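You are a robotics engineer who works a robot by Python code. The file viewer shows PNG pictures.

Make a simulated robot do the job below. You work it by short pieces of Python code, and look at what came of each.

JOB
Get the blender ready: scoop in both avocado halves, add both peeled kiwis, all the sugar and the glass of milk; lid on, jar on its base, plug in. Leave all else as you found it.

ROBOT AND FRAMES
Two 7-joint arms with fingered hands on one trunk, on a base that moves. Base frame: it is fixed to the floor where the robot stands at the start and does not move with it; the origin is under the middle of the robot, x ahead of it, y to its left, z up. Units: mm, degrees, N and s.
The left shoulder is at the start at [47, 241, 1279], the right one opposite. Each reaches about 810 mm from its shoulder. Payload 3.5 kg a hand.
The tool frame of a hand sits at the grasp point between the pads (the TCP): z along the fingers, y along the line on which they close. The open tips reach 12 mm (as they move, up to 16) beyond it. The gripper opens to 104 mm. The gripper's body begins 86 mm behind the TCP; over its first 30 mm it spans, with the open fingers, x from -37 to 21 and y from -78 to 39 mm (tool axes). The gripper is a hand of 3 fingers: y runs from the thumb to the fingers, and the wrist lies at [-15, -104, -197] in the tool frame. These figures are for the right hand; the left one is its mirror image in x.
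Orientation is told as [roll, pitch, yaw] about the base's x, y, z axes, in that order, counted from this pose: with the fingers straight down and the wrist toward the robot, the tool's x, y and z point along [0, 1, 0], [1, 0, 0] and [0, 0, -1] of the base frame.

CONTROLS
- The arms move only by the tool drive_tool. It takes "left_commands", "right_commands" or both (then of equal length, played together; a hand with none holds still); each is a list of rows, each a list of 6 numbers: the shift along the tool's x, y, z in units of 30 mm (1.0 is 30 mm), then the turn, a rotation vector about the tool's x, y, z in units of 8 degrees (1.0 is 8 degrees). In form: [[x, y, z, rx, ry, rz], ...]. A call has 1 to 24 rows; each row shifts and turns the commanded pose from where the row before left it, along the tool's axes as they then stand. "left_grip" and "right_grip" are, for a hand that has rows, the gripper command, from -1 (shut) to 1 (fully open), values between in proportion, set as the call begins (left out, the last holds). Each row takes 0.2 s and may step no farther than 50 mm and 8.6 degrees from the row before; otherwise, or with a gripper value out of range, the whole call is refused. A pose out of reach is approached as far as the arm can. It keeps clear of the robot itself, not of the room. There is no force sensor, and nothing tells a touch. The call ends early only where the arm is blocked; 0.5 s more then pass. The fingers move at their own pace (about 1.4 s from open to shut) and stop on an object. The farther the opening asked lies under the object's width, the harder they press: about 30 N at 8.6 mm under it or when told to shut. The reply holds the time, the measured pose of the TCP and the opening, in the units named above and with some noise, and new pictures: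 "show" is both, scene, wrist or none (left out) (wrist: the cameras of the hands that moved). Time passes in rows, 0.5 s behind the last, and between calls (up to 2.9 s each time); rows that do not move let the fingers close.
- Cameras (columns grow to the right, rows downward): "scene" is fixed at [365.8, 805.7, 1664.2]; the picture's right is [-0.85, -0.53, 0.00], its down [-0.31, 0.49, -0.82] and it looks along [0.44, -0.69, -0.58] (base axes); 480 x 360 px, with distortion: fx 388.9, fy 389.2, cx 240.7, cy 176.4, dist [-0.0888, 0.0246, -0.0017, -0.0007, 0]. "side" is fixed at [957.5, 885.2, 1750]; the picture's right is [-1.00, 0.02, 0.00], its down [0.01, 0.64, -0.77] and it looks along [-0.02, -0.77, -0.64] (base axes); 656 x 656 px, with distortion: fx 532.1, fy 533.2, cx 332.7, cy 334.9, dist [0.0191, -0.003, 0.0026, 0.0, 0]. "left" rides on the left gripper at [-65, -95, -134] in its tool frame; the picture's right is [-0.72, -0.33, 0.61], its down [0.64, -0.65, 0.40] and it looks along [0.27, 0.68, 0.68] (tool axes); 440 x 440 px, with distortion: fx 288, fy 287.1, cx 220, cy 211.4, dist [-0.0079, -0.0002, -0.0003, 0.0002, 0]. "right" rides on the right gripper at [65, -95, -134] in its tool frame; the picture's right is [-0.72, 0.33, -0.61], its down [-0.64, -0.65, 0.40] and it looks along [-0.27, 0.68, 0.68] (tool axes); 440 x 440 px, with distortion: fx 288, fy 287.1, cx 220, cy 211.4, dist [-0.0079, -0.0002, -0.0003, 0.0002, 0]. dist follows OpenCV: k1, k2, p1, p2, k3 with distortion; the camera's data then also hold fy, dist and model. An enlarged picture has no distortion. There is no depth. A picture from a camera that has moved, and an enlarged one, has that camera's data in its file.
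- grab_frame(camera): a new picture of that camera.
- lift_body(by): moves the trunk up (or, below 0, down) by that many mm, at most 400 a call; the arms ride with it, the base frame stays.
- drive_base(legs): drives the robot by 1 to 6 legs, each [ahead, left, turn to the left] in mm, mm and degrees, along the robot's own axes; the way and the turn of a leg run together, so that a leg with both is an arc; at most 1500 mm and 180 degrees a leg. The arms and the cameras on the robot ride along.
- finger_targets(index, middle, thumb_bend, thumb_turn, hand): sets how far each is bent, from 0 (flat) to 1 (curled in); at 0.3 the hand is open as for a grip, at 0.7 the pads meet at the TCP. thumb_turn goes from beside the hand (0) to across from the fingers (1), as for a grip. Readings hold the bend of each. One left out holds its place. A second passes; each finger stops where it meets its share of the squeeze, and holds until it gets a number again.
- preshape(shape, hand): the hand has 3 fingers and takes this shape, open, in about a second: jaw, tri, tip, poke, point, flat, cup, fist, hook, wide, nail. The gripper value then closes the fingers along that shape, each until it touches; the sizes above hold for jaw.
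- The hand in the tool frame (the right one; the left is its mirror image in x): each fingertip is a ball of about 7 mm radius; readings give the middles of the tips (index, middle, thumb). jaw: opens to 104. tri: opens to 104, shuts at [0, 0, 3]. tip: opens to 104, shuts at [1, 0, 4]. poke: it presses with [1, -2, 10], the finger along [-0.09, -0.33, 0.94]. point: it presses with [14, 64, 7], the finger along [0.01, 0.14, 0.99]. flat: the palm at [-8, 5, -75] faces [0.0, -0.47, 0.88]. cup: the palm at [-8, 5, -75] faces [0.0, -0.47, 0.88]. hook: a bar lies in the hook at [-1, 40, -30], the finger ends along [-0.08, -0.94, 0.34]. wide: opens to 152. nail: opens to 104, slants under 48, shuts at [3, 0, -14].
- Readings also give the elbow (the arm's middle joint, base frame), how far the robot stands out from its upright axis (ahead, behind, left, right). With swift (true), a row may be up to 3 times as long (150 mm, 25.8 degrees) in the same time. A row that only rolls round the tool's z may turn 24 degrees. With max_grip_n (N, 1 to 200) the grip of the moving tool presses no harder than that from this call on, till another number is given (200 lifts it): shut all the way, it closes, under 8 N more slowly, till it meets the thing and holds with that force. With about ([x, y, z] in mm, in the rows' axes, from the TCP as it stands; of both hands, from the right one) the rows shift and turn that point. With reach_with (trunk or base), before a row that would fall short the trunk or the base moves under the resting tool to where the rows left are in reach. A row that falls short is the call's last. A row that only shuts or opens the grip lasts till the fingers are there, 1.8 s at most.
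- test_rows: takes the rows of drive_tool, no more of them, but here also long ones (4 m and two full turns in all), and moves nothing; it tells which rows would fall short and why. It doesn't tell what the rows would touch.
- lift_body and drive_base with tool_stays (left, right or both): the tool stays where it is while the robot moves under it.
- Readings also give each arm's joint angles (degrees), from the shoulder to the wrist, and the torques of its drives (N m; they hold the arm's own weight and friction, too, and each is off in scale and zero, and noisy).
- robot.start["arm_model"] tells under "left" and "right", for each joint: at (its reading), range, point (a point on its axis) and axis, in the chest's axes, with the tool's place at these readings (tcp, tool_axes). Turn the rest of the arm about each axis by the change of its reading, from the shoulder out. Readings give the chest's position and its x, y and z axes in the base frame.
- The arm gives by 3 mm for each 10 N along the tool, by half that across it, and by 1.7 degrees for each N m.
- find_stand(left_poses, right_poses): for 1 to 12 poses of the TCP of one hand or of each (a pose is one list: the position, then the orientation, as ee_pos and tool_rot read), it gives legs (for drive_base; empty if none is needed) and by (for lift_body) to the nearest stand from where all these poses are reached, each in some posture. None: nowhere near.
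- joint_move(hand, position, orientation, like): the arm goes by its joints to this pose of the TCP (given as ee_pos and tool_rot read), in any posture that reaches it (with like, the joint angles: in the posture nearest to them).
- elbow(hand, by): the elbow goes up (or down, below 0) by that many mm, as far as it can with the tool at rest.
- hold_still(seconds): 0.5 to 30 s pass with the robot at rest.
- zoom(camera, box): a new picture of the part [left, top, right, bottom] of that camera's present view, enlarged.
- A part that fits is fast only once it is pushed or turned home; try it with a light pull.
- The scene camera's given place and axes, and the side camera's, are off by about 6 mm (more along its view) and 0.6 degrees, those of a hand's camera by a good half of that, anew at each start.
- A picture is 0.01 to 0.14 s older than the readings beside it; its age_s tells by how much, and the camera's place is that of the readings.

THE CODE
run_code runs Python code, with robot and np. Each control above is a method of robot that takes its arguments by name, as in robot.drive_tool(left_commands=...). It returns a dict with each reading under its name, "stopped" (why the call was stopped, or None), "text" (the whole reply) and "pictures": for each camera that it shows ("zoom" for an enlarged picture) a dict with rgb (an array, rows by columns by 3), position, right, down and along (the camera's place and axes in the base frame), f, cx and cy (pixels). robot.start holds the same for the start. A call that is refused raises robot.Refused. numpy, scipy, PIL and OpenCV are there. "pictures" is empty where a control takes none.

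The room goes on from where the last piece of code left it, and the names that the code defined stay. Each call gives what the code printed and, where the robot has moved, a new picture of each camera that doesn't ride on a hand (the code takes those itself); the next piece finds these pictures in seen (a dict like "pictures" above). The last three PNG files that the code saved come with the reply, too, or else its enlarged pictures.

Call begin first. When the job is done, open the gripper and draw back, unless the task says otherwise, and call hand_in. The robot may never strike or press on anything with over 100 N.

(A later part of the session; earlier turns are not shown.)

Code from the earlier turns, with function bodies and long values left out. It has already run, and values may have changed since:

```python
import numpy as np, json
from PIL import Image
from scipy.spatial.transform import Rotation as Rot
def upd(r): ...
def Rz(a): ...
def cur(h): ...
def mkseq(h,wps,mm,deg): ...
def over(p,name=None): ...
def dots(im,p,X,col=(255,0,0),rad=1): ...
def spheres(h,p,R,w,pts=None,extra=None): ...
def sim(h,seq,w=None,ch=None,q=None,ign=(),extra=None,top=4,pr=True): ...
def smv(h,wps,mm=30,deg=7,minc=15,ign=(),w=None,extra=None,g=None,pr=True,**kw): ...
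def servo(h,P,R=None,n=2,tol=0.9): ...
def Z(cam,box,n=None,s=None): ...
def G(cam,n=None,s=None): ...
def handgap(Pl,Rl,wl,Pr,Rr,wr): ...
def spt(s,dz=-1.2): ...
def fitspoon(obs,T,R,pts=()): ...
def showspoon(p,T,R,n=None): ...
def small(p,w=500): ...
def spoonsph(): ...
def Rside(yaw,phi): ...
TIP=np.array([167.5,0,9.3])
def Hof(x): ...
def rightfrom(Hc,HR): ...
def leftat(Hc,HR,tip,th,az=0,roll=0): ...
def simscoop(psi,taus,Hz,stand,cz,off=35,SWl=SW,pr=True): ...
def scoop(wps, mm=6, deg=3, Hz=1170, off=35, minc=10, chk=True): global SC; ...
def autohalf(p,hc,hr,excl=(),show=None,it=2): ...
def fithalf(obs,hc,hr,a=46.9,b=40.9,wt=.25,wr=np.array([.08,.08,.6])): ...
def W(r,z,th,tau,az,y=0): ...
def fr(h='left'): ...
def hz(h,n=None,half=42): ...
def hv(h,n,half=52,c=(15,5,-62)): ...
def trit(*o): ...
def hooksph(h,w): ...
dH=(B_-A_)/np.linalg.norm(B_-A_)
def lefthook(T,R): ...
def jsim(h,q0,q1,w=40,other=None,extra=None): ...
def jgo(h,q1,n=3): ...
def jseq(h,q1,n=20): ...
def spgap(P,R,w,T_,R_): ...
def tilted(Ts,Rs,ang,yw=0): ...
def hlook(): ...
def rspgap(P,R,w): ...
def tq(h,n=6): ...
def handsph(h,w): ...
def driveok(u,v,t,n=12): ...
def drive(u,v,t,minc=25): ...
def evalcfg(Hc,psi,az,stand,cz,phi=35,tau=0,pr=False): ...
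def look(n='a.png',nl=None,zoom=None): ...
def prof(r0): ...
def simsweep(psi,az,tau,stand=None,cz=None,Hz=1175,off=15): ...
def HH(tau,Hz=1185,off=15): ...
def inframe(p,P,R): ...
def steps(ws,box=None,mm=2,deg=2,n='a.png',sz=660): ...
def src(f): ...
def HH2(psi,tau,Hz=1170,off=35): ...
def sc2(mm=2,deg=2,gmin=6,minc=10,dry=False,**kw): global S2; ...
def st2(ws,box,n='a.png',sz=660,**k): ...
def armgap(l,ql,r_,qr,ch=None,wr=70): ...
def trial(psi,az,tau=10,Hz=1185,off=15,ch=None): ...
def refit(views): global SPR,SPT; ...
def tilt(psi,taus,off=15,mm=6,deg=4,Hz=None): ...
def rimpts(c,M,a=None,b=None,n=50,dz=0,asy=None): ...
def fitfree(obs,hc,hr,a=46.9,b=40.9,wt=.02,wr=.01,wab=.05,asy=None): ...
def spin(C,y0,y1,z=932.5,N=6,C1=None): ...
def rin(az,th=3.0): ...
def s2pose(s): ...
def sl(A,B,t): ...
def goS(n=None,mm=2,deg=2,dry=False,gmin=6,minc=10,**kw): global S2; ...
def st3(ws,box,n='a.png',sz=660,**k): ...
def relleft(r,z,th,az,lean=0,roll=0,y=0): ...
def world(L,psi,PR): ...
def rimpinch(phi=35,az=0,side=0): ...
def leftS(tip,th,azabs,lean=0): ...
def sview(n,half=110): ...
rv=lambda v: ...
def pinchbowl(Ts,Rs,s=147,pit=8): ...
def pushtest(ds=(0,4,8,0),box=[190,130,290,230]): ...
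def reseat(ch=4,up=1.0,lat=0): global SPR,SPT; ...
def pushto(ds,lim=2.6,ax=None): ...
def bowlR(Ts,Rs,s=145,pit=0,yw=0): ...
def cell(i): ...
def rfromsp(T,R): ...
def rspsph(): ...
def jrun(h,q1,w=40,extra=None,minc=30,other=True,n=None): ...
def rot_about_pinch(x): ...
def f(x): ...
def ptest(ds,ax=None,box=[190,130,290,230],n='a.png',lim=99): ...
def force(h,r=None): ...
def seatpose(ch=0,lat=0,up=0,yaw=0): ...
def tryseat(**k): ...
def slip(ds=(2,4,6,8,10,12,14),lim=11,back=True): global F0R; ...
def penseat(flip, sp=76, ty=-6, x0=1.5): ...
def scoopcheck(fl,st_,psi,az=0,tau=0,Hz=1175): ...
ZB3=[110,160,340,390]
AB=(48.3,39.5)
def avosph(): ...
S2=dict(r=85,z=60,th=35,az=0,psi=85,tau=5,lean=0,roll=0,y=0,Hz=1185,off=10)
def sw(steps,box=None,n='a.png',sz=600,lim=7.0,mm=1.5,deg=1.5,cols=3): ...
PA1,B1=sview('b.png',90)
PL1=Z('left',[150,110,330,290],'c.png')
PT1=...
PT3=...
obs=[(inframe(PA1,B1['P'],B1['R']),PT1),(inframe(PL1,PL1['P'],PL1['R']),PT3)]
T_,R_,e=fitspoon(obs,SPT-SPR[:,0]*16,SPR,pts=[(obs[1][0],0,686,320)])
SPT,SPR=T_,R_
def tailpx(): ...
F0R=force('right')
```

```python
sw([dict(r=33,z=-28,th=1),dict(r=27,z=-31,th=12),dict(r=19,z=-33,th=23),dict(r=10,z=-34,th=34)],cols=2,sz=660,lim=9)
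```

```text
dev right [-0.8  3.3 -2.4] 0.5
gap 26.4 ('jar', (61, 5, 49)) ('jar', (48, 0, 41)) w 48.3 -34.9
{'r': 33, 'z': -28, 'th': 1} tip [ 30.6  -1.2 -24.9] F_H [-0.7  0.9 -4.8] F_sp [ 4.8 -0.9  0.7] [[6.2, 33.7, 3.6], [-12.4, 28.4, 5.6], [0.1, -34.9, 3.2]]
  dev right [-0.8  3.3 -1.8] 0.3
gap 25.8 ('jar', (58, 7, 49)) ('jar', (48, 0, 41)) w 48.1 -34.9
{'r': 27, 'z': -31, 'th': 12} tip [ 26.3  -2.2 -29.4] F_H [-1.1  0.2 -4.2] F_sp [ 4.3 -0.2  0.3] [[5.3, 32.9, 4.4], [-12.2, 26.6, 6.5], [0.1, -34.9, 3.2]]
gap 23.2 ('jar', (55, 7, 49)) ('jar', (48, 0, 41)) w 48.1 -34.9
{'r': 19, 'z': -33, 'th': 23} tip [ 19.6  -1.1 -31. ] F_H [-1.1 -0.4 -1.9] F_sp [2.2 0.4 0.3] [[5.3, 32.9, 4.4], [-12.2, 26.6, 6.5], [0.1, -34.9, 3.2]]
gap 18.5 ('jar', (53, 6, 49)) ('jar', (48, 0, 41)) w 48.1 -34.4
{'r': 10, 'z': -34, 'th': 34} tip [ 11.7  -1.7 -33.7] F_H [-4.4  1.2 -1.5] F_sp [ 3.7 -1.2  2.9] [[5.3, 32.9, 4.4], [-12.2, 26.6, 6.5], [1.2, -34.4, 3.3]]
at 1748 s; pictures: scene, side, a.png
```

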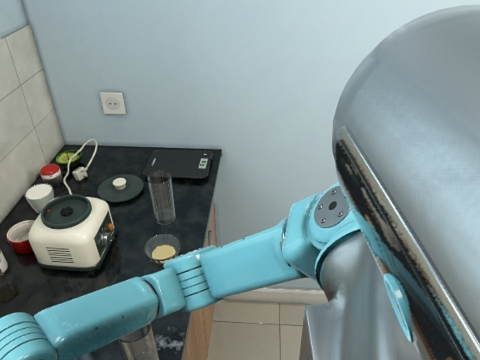

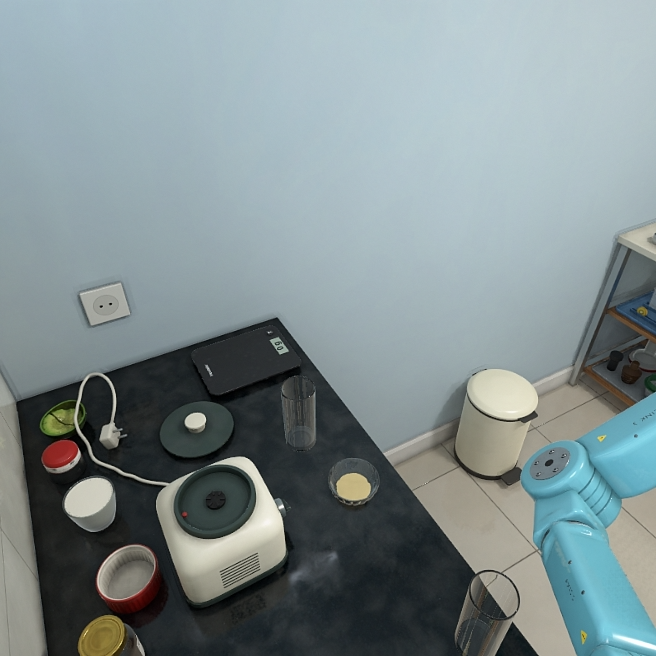

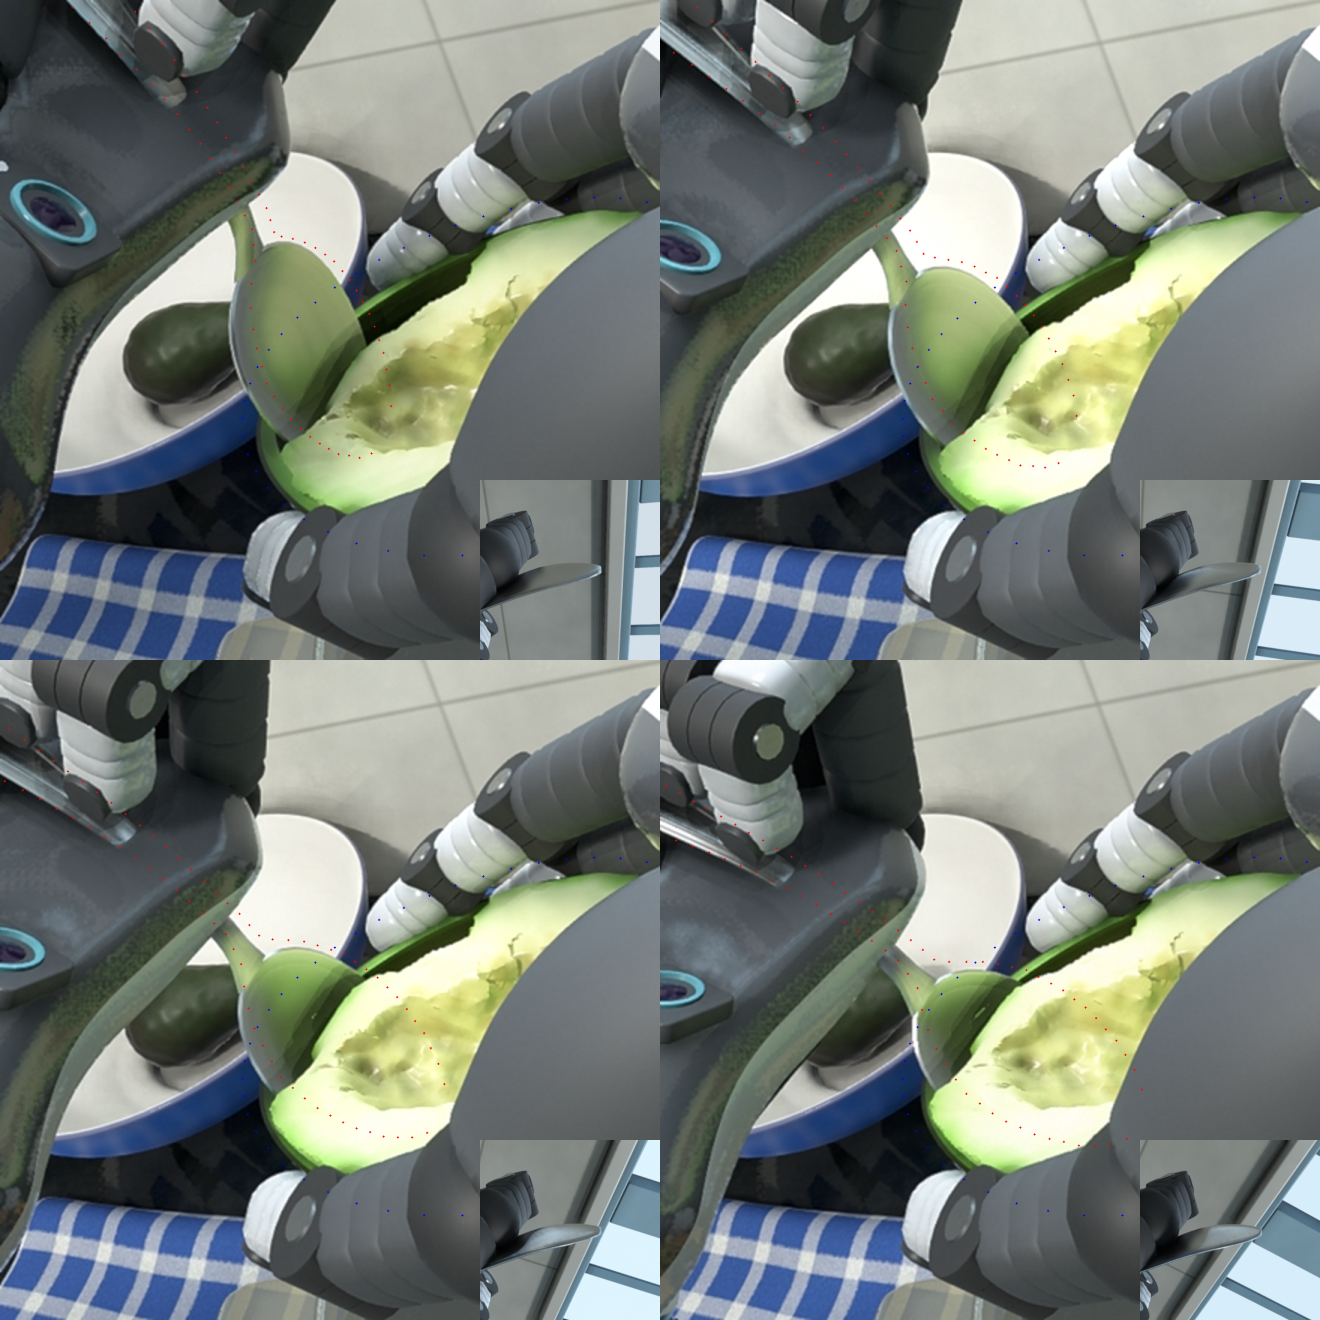

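```python
for s in (dict(r=1,z=-34,th=43),dict(r=-8,z=-33,th=51),dict(r=-16,z=-31,th=58)):
    l,r=s2pose(dict(S2,**s)); Hc,HR=HH2(85,5,1185,10); X=rimpts(Hc,HR,*AB); S=spheres('left',*l,0); print(handgap(*l,0,*r,50),(np.linalg.norm(S[:,None,:3]-X[None],axis=2)-S[:,3:4]).min().round(1))
sw([dict(r=1,z=-34,th=43),dict(r=-8,z=-33,th=51)],cols=2,sz=760,lim=9)
```

```text
(11.1, (np.int64(10), np.int64(9))) 4.6
(5.0, (np.int64(10), np.int64(9))) -2.8
(-0.5, (np.int64(10), np.int64(9))) -9.1
  dev left [ 1.6 -0.2 -0.2] 1.5
gap 13.1 ('jar', (52, 5, 49)) ('jar', (48, 0, 41)) w 47.9 -34.4
{'r': 1, 'z': -34, 'th': 43} tip [  2.9  -1.8 -34.7] F_H [-5.4  0.7 -1.2] F_sp [ 4.5 -0.7  3.3] [[5.3, 32.9, 4.4], [-12.2, 26.6, 6.5], [1.2, -34.4, 3.3]]
  dev left [ 1.3  1.5 -2.3] 2.0
gap 7.5 ('jar', (52, 0, 49)) ('jar', (48, 0, 41)) w 46.3 -34.9
{'r': -8, 'z': -33, 'th': 51} tip [ -0.7  -2.2 -34. ] F_H [-8.   1.1 -3. ] F_sp [ 8.  -1.1  3.1] [[5.6, 30.7, 3.9], [-12.2, 26.6, 6.5], [0.8, -34.9, 2.8]]
at 1754 s; pictures: scene, side, a.png
```

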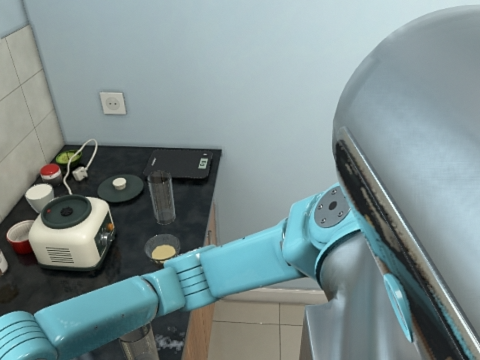

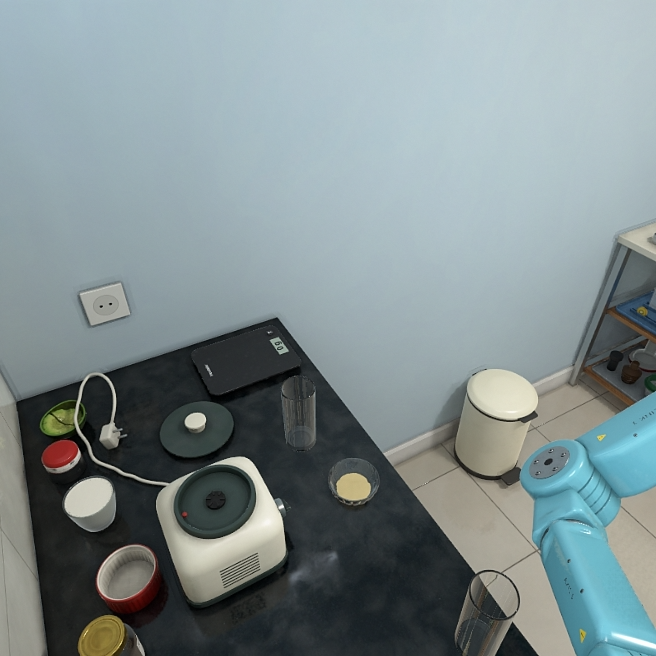

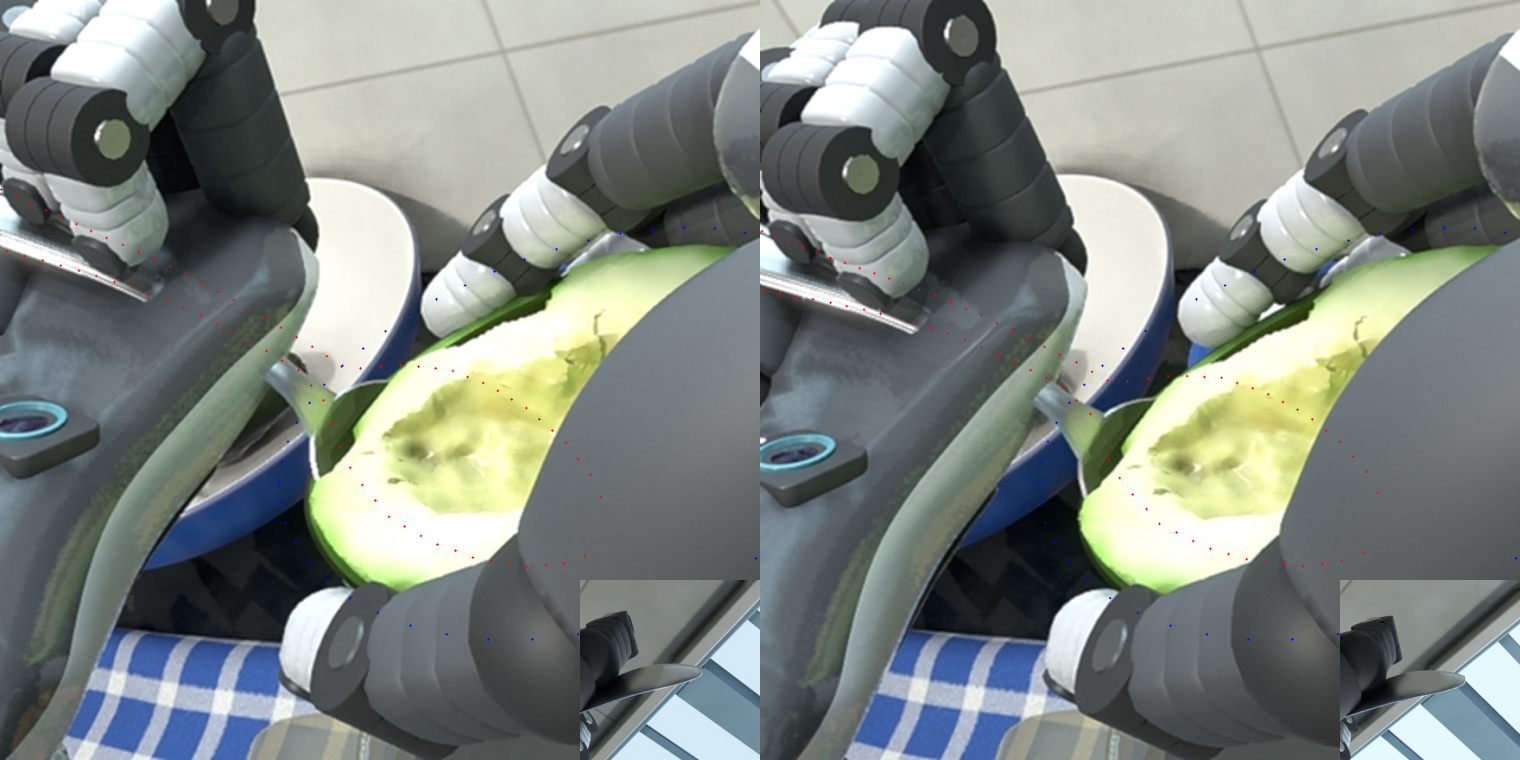

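```python
ZS=[90,120,330,360]
sw([dict(r=-7,z=-26,th=55),dict(r=-9,z=-18,th=61),dict(r=-10,z=-10,th=66)],cols=3,sz=600,lim=9)
```

```text
dev left [ 1.  -0.1 -3.5] 1.8
gap 8.4 ('jar', (54, 0, 49)) ('jar', (48, 0, 41)) w 45.8 -34.9
{'r': -7, 'z': -26, 'th': 55} tip [ -3.1  -1.2 -32.1] F_H [-5.3  0.6  0.8] F_sp [ 3.8 -0.6  3.8] [[5.6, 30.7, 3.9], [-12.2, 26.6, 6.5], [0.8, -34.9, 2.8]]
  dev left [-0.1  0.2 -4.5] 1.5
  dev right [-1.   2.3  2.4] 0.1
gap 12.2 ('jar', (60, 0, 49)) ('jar', (48, 0, 41)) w 45.9 -34.3
{'r': -9, 'z': -18, 'th': 61} tip [ -8.5   0.2 -26.4] F_H [-2.  -0.   5.8] F_sp [-1.2  0.1  6. ] [[5.6, 30.7, 3.9], [-10.9, 26.6, 5.9], [1.5, -34.3, 3.2]]
  dev left [ 0.5 -1.2 -0.9] 1.3
gap 14.3 ('jar', (63, 5, 37)) ('jar', (48, 0, 41)) w 45.7 -35.5
{'r': -10, 'z': -10, 'th': 66} tip [-10.6  -1.4 -12.6] F_H [-3.9  1.3  1.6] F_sp [ 2.8 -1.3  3.2] [[5.9, 32.3, 4.0], [-11.6, 26.9, 6.3], [0.6, -35.5, 2.7]]
at 1759 s; pictures: scene, side, a.png
```

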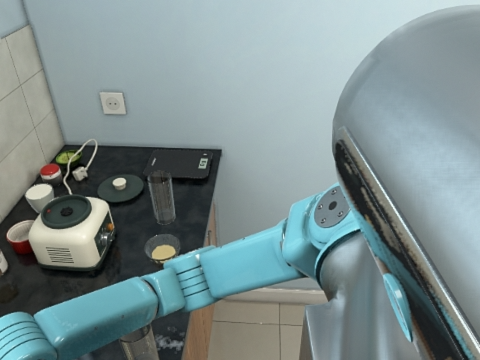

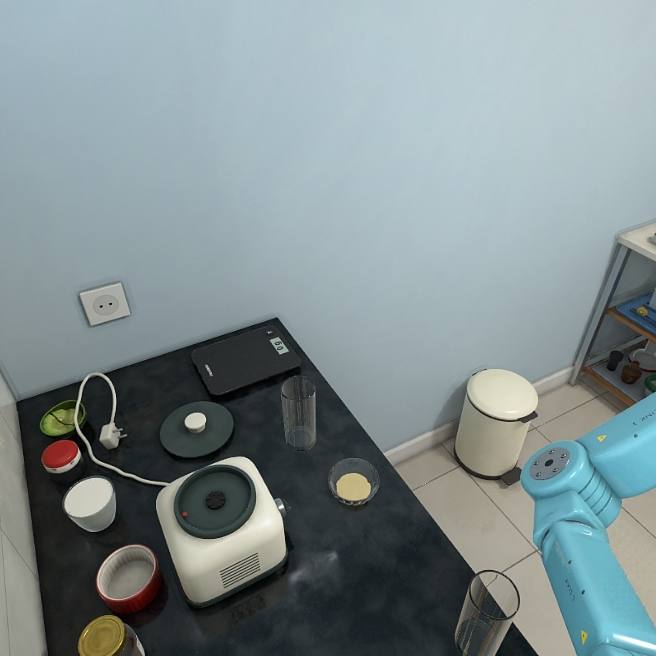

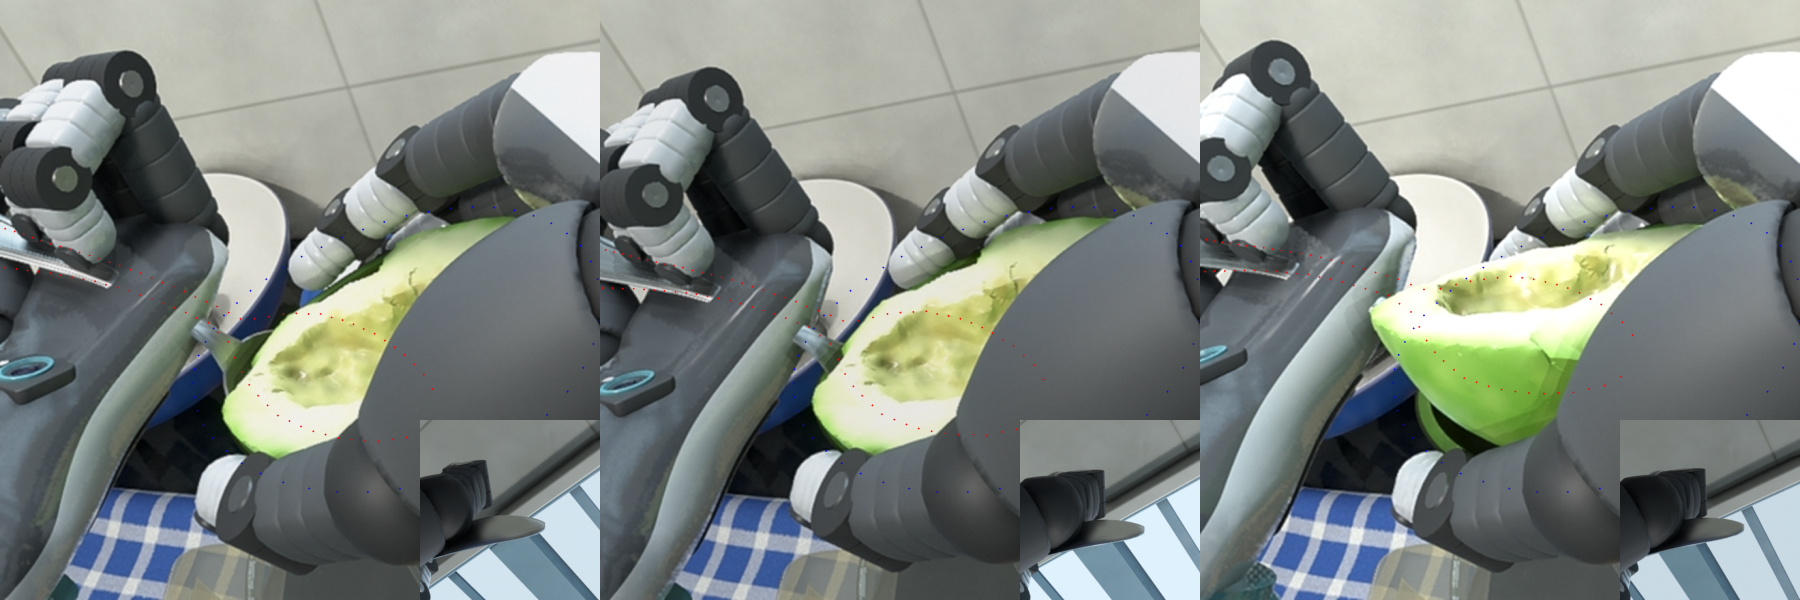

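```python
F1=force('right')-F0R
goS(mm=3,deg=2,off=35,Hz=1165); F0R=force('right')-F1
ZS=[60,80,380,400]
sw([dict(r=-13,z=-4,th=68),dict(r=-17,z=2,th=68)],cols=2,sz=760,lim=9)
```

```text
gap 16.3 ('jar', (39, 5, 36)) ('jar', (28, 5, 41)) w 45.5 -35.5
gap 16.4 ('jar', (40, 0, 36)) ('jar', (28, 0, 41)) w 45.5 -35.5
{'r': -13, 'z': -4, 'th': 68} tip [-14.2  -1.6  -6.5] F_H [-3.4  1.2  1.7] F_sp [ 2.4 -1.2  2.9] [[5.9, 32.3, 4.0], [-11.6, 26.9, 6.3], [0.6, -35.5, 2.7]]
  dev left [-0.2 -0.9 -3.5] 0.8
gap 17.1 ('jar', (43, 0, 37)) ('jar', (28, 0, 41)) w 45.5 -35.5
{'r': -17, 'z': 2, 'th': 68} tip [-18.9   0.3  -0.8] F_H [-3.8  0.6  1.8] F_sp [ 2.8 -0.6  3.2] [[5.9, 32.3, 4.0], [-11.6, 26.9, 6.3], [0.6, -35.5, 2.7]]
at 1763 s; pictures: scene, side, a.png
```

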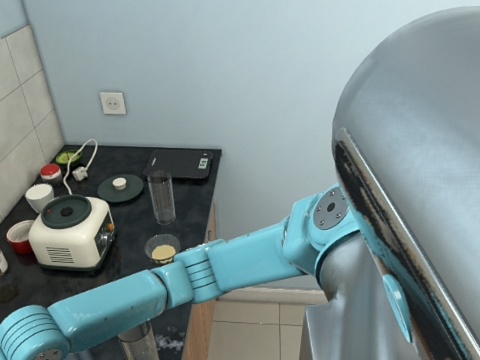

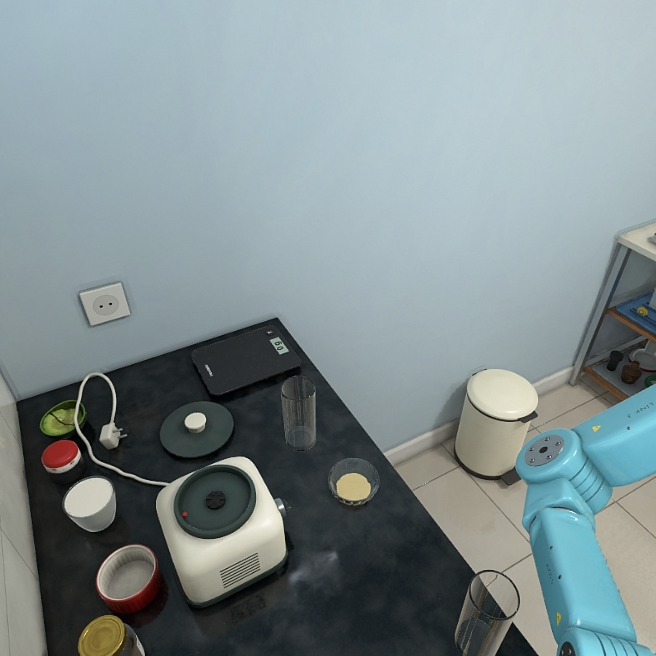

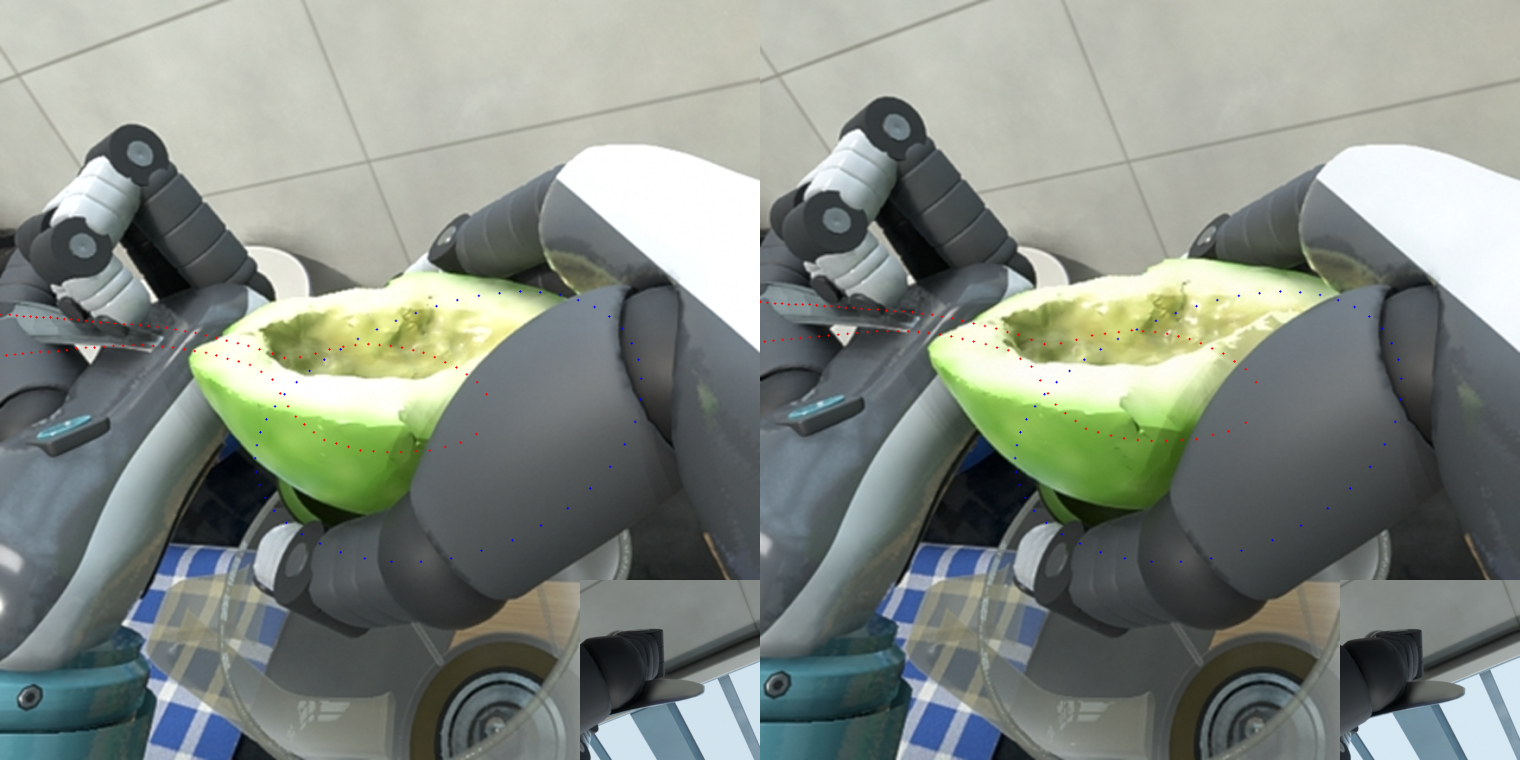

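```python
sw([dict(r=-10,z=-14,th=64),dict(r=8,z=-12,th=58),dict(r=28,z=-4,th=55),dict(r=55,z=14,th=52)],cols=2,sz=660,lim=9,mm=2.5,deg=2)
```

```text
gap 14.6 ('jar', (38, 6, 36)) ('jar', (28, 0, 41)) w 45.5 -35.5
{'r': -10, 'z': -14, 'th': 64} tip [-11.6  -0.5 -14.5] F_H [-2.9  1.2  1.1] F_sp [ 2.1 -1.2  2.3] [[5.9, 32.3, 4.0], [-11.6, 26.9, 6.3], [0.6, -35.5, 2.7]]
gap 16.7 ('jar', (40, 0, 36)) ('jar', (28, 0, 41)) w 45.4 -35.5
{'r': 8, 'z': -12, 'th': 58} tip [  6.4  -0.8 -12. ] F_H [-4.1  1.7  0.9] F_sp [ 3.  -1.7  3. ] [[5.9, 32.3, 4.0], [-11.6, 26.9, 6.3], [0.6, -35.5, 2.7]]
gap 33.4 ('jar', (52, 0, 49)) ('jar', (28, 0, 41)) w 45.4 -35.5
{'r': 28, 'z': -4, 'th': 55} tip [26.3  1.  -3.5] F_H [-1.4 -0.5 -0.9] F_sp [1.7 0.5 0. ] [[5.9, 32.3, 4.0], [-11.6, 26.9, 6.3], [0.6, -35.5, 2.7]]
gap 54.5 ('jar', (59, 0, 49)) ('jar', (28, 0, 41)) w 45.4 -33.9
{'r': 55, 'z': 14, 'th': 52} tip [53.8  0.8 13.8] F_H [-4.3  1.4  0.6] F_sp [ 3.  -1.4  3.1] [[5.9, 32.3, 4.0], [-11.6, 26.9, 6.3], [0.6, -33.9, 3.1]]
at 1772 s; pictures: scene, side, a.png
```

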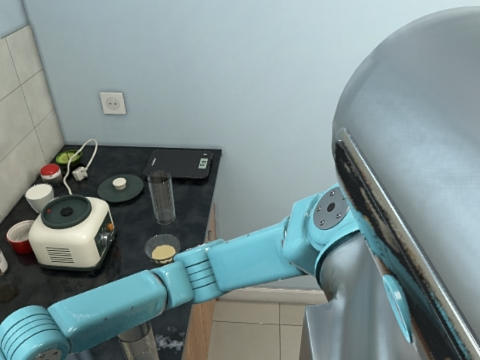

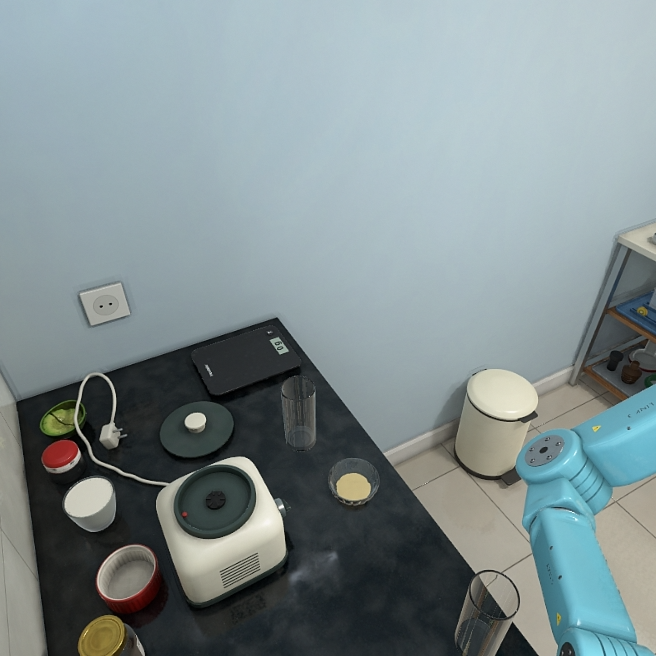

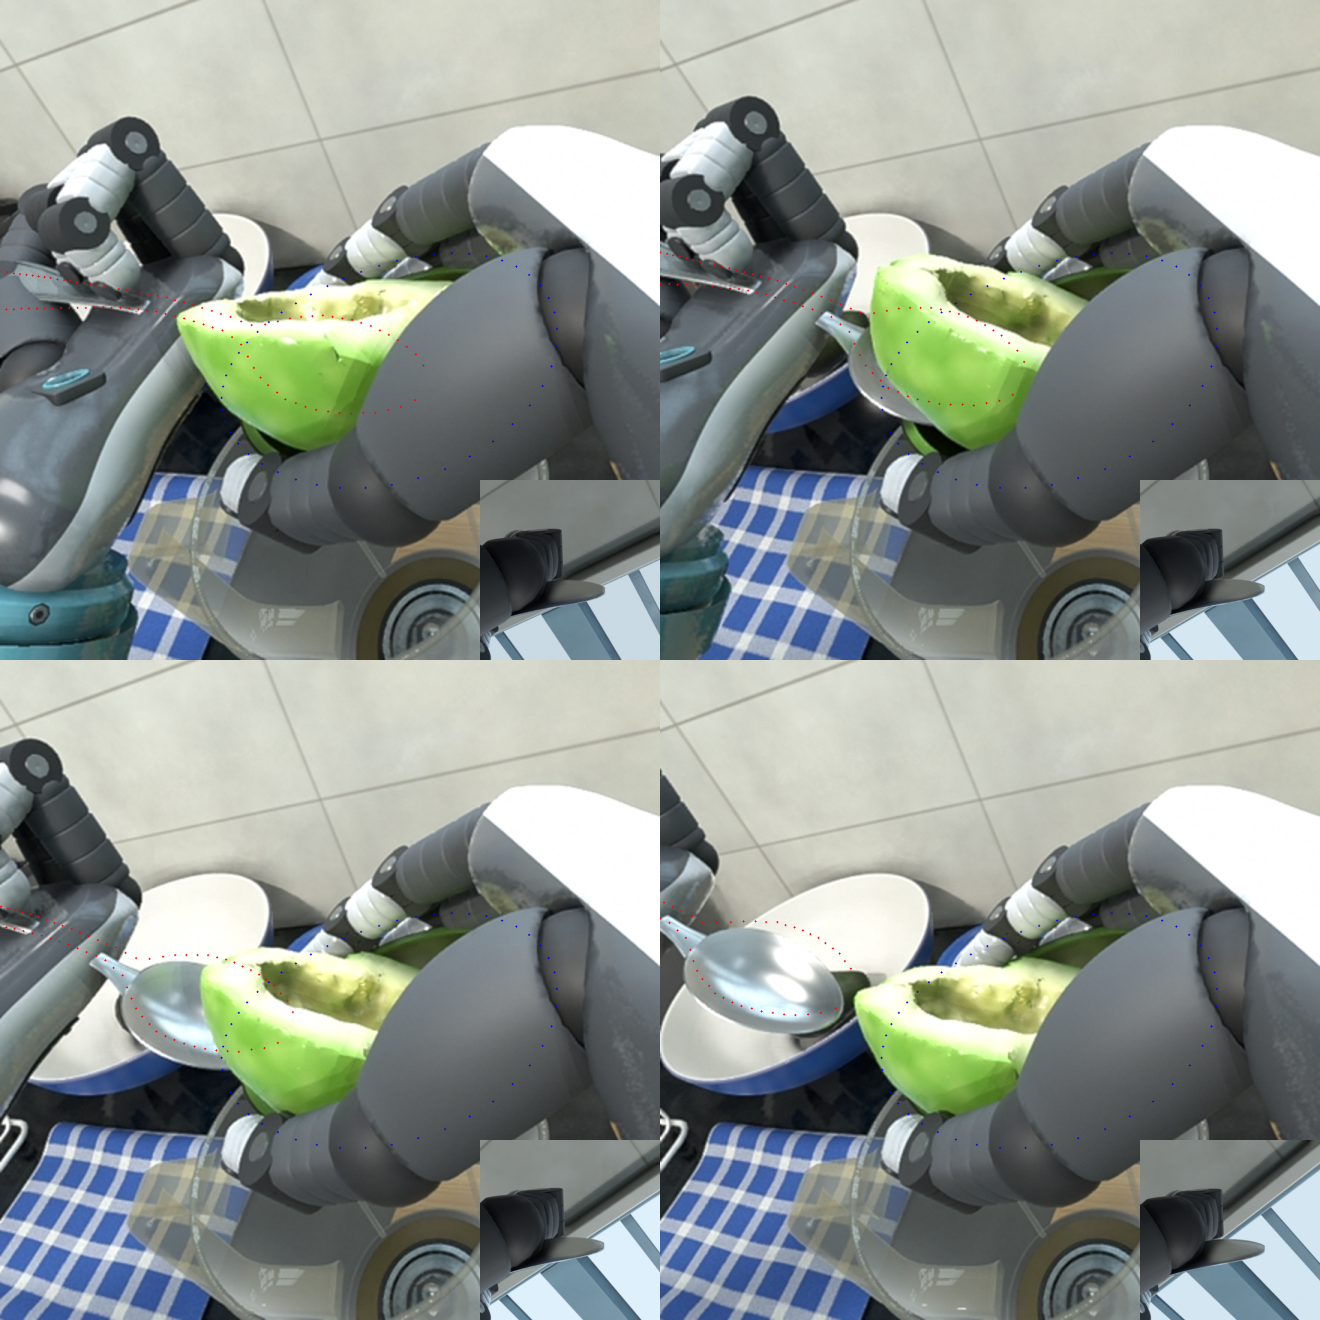

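```python
P,R=cur('left'); smv('left',[(P+[-10,70,50],R)],10,4,w=0,extra=spoonsph())
def tp(psi,tau,Hz,off): return rightfrom(*HH2(psi,tau,Hz,off))
way=[tp(90,15,1158,48),tp(95,35,1152,46),tp(100,55,1152,38),tp(105,75,1154,28),tp(105,95,1156,20)]
sim('right',mkseq('right',way,5,3),w=46,extra=avosph()); print(min(handgap(*cur('left'),0,*x,46)[0] for x in way))
ims=[]
for x in way[:3]:
    smv('right',[x],4,2.5,w=46,extra=avosph(),minc=6,pr=False); upd(robot.hold_still(seconds=.6)); ims.append(small(over(G('right',s=2)),600))
Image.fromarray(np.hstack(ims)).save('a.png'); fr('right')
```

```text
left ikerr 0.2 q [ 54.9  42.3 -66.9 103.7 -62.  -43.3 -64.9] elb [ -26.  1585.5 1222.9] [('jar', (79, 0, 49)), ('jhandle', (91, 0, 38)), ('spout', (106, 0, 49)), ('rack0', (141, 0, 58))]
right ikerr 0.3 q [ 80.6   3.7 -82.8  78.2  31.6 -92.   46.9] elb [  74.9  929.9 1301.3] [('jar', (10, 18, 42)), ('spout', (10, 17, 42)), ('jhandle', (79, 24, 42)), ('glassA', (90, 0, 49))]
61.8
45.4 [[5.9, 32.3, 4.0], [-11.6, 26.9, 6.3], [0.6, -33.9, 3.1]] [0.51, 0.54, 0.5, 0.99]
at 1782 s; pictures: scene, side, a.png
```

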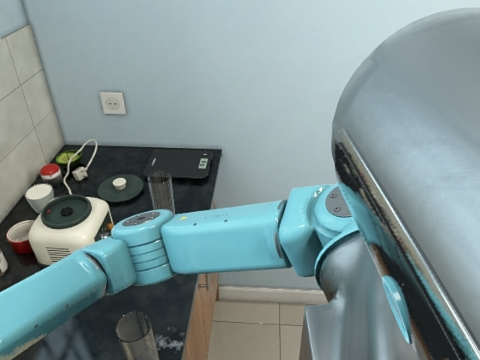

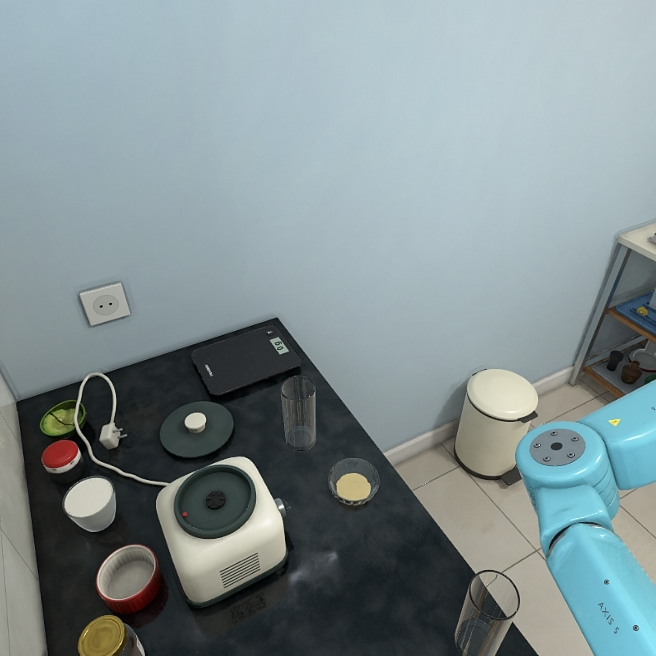

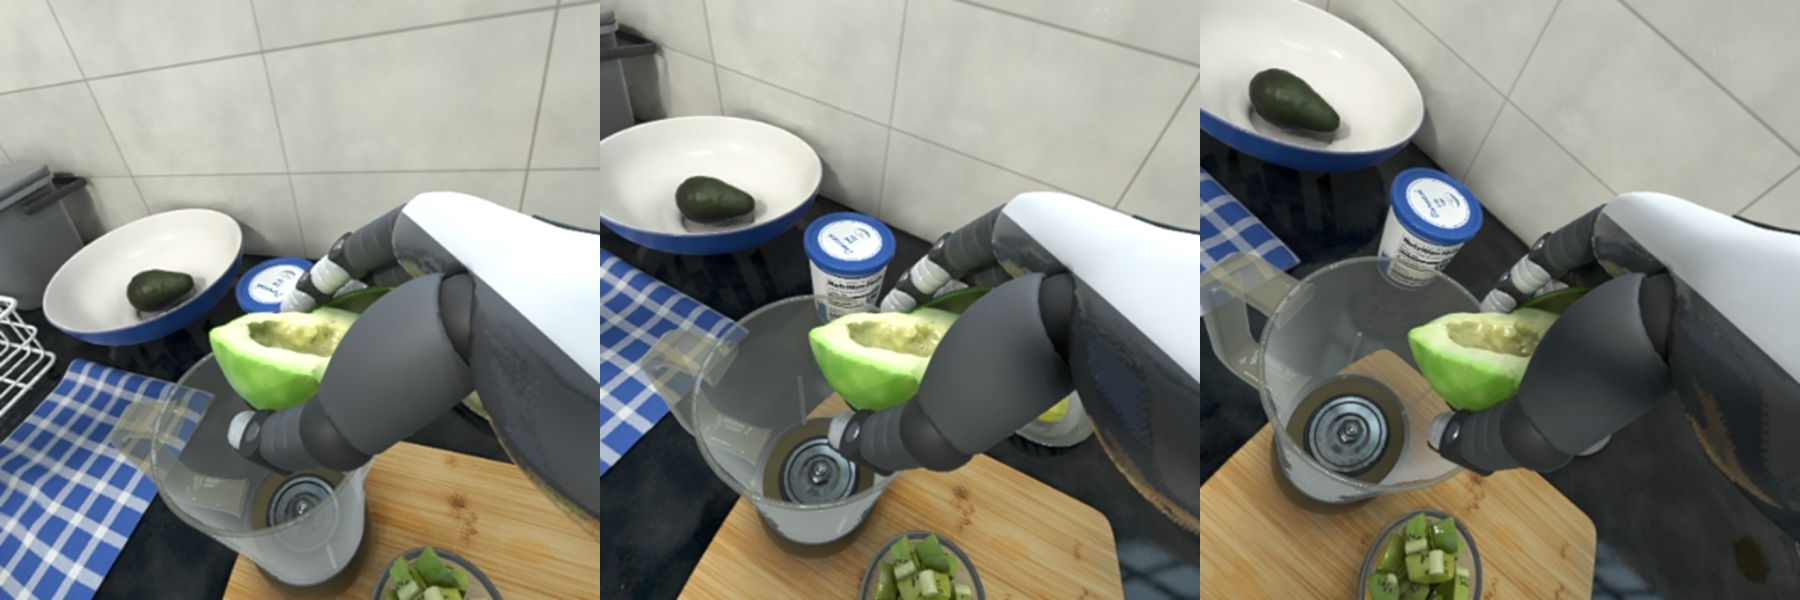

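```python
def jarc(z=1092,r=62,c=(299,1172)): t=np.linspace(0,2*np.pi,60); return np.c_[c[0]+r*np.cos(t),c[1]+r*np.sin(t),np.full(60,z)]
ims=[]
for x in [tp(103,67,1153,30),tp(105,80,1154,24),tp(105,95,1156,20)]:
    smv('right',[x],3,2,w=46,extra=avosph(),minc=6,pr=False); upd(robot.hold_still(seconds=.8)); a=G('right',s=2); im=over(a); dots(im,a,jarc()); ims.append(small(im,600))
Image.fromarray(np.hstack(ims)).save('a.png'); fr('right')
```

```text
45.6 [[5.9, 32.3, 4.0], [-11.6, 26.9, 6.3], [0.6, -33.9, 3.1]] [0.51, 0.54, 0.5, 0.99]
at 1790 s; pictures: scene, side, a.png
```

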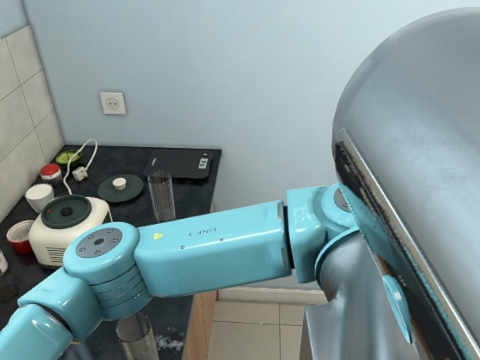

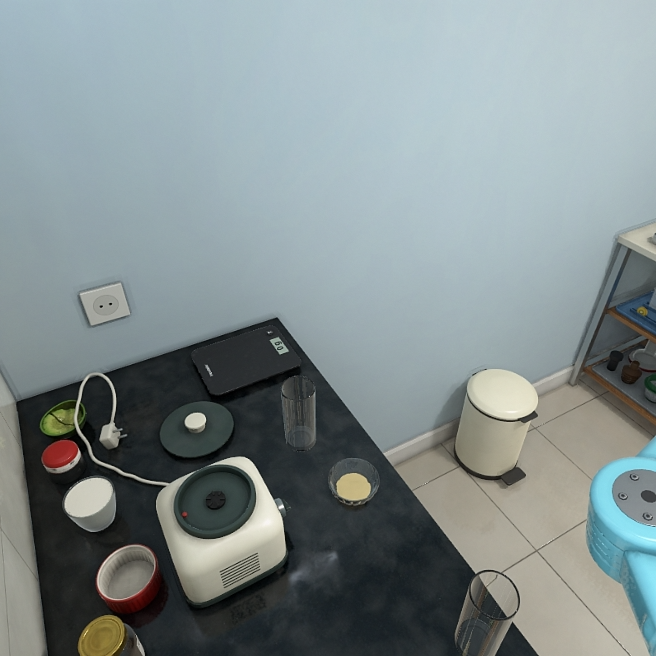

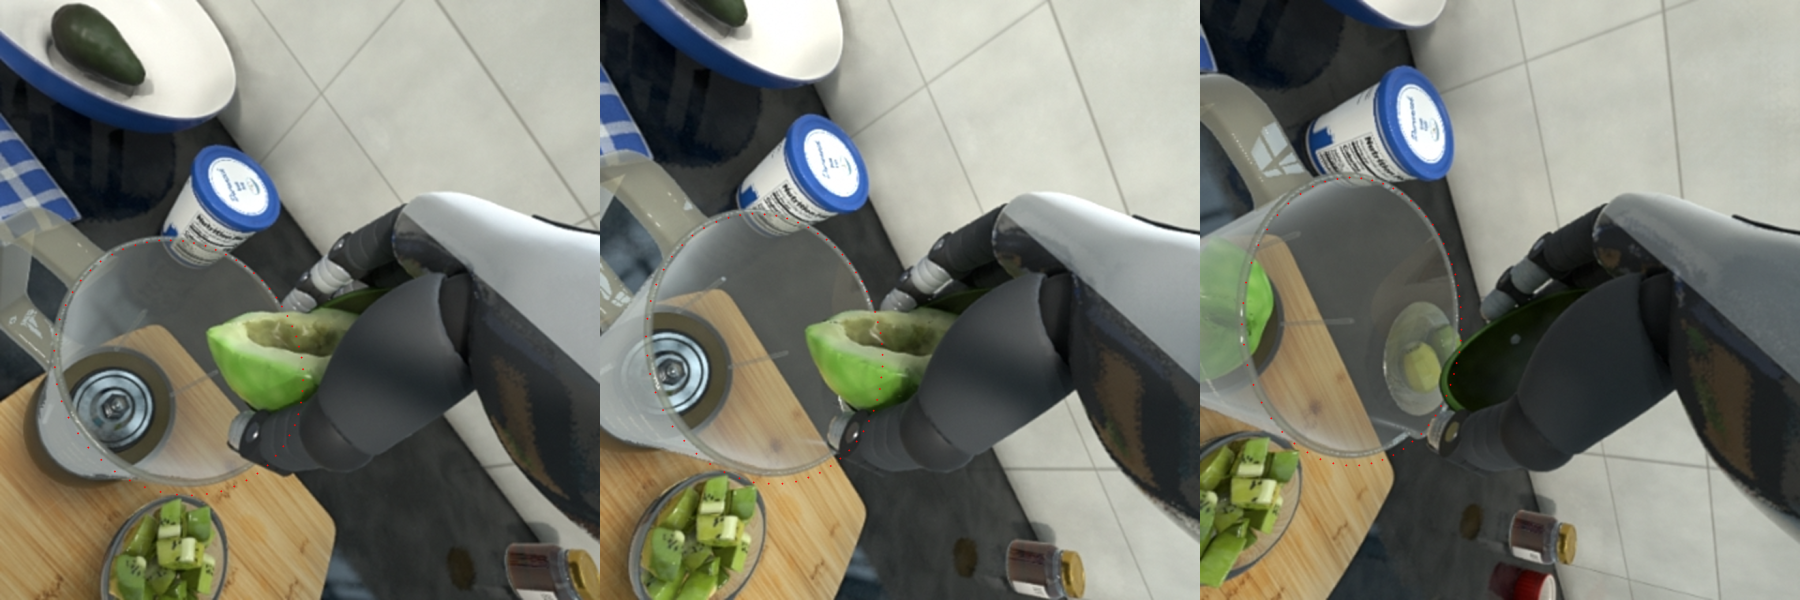

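```python
smv('right',[tp(103,60,1185,30),tp(95,20,1200,40)],8,5,w=46,extra=avosph(),minc=6,pr=False)
Rr=Rside(66,22); Pd=np.array([285,812,925.8])
seq=[(np.array([305,1010,1190.]),Rside(85,24)),(Pd+[12,25,220],Rz(8)@Rr),(Pd+[0,0,90],Rr),(Pd+[0,0,14],Rr)]
smv('right',seq,16,6,w=46,extra=avosph(),minc=12,ign=('counter',)); servo('right',Pd+[0,0,14],n=1)
Z('right',ZB3,'a.png'); Z('scene',[30,260,130,360],'b.png'); fr('right')
```

```text
right ikerr 0.3 q [ 17.   30.1  -2.6  52.3 116.6 -41.4 -22.9] elb [-127.2  770.3 1113.6] [('glassA', (40, 34, 39)), ('sugar', (54, 34, 38)), ('jar', (63, 0, 41)), ('spout', (63, 0, 41))]
at [284.7 812.3 940.5] err [-0.3  0.3  0.7]
45.6 [[5.9, 32.3, 4.0], [-11.6, 26.9, 6.3], [0.6, -33.9, 3.1]] [0.51, 0.54, 0.5, 0.99]
at 1802 s; pictures: scene, side, a.png, b.png
```

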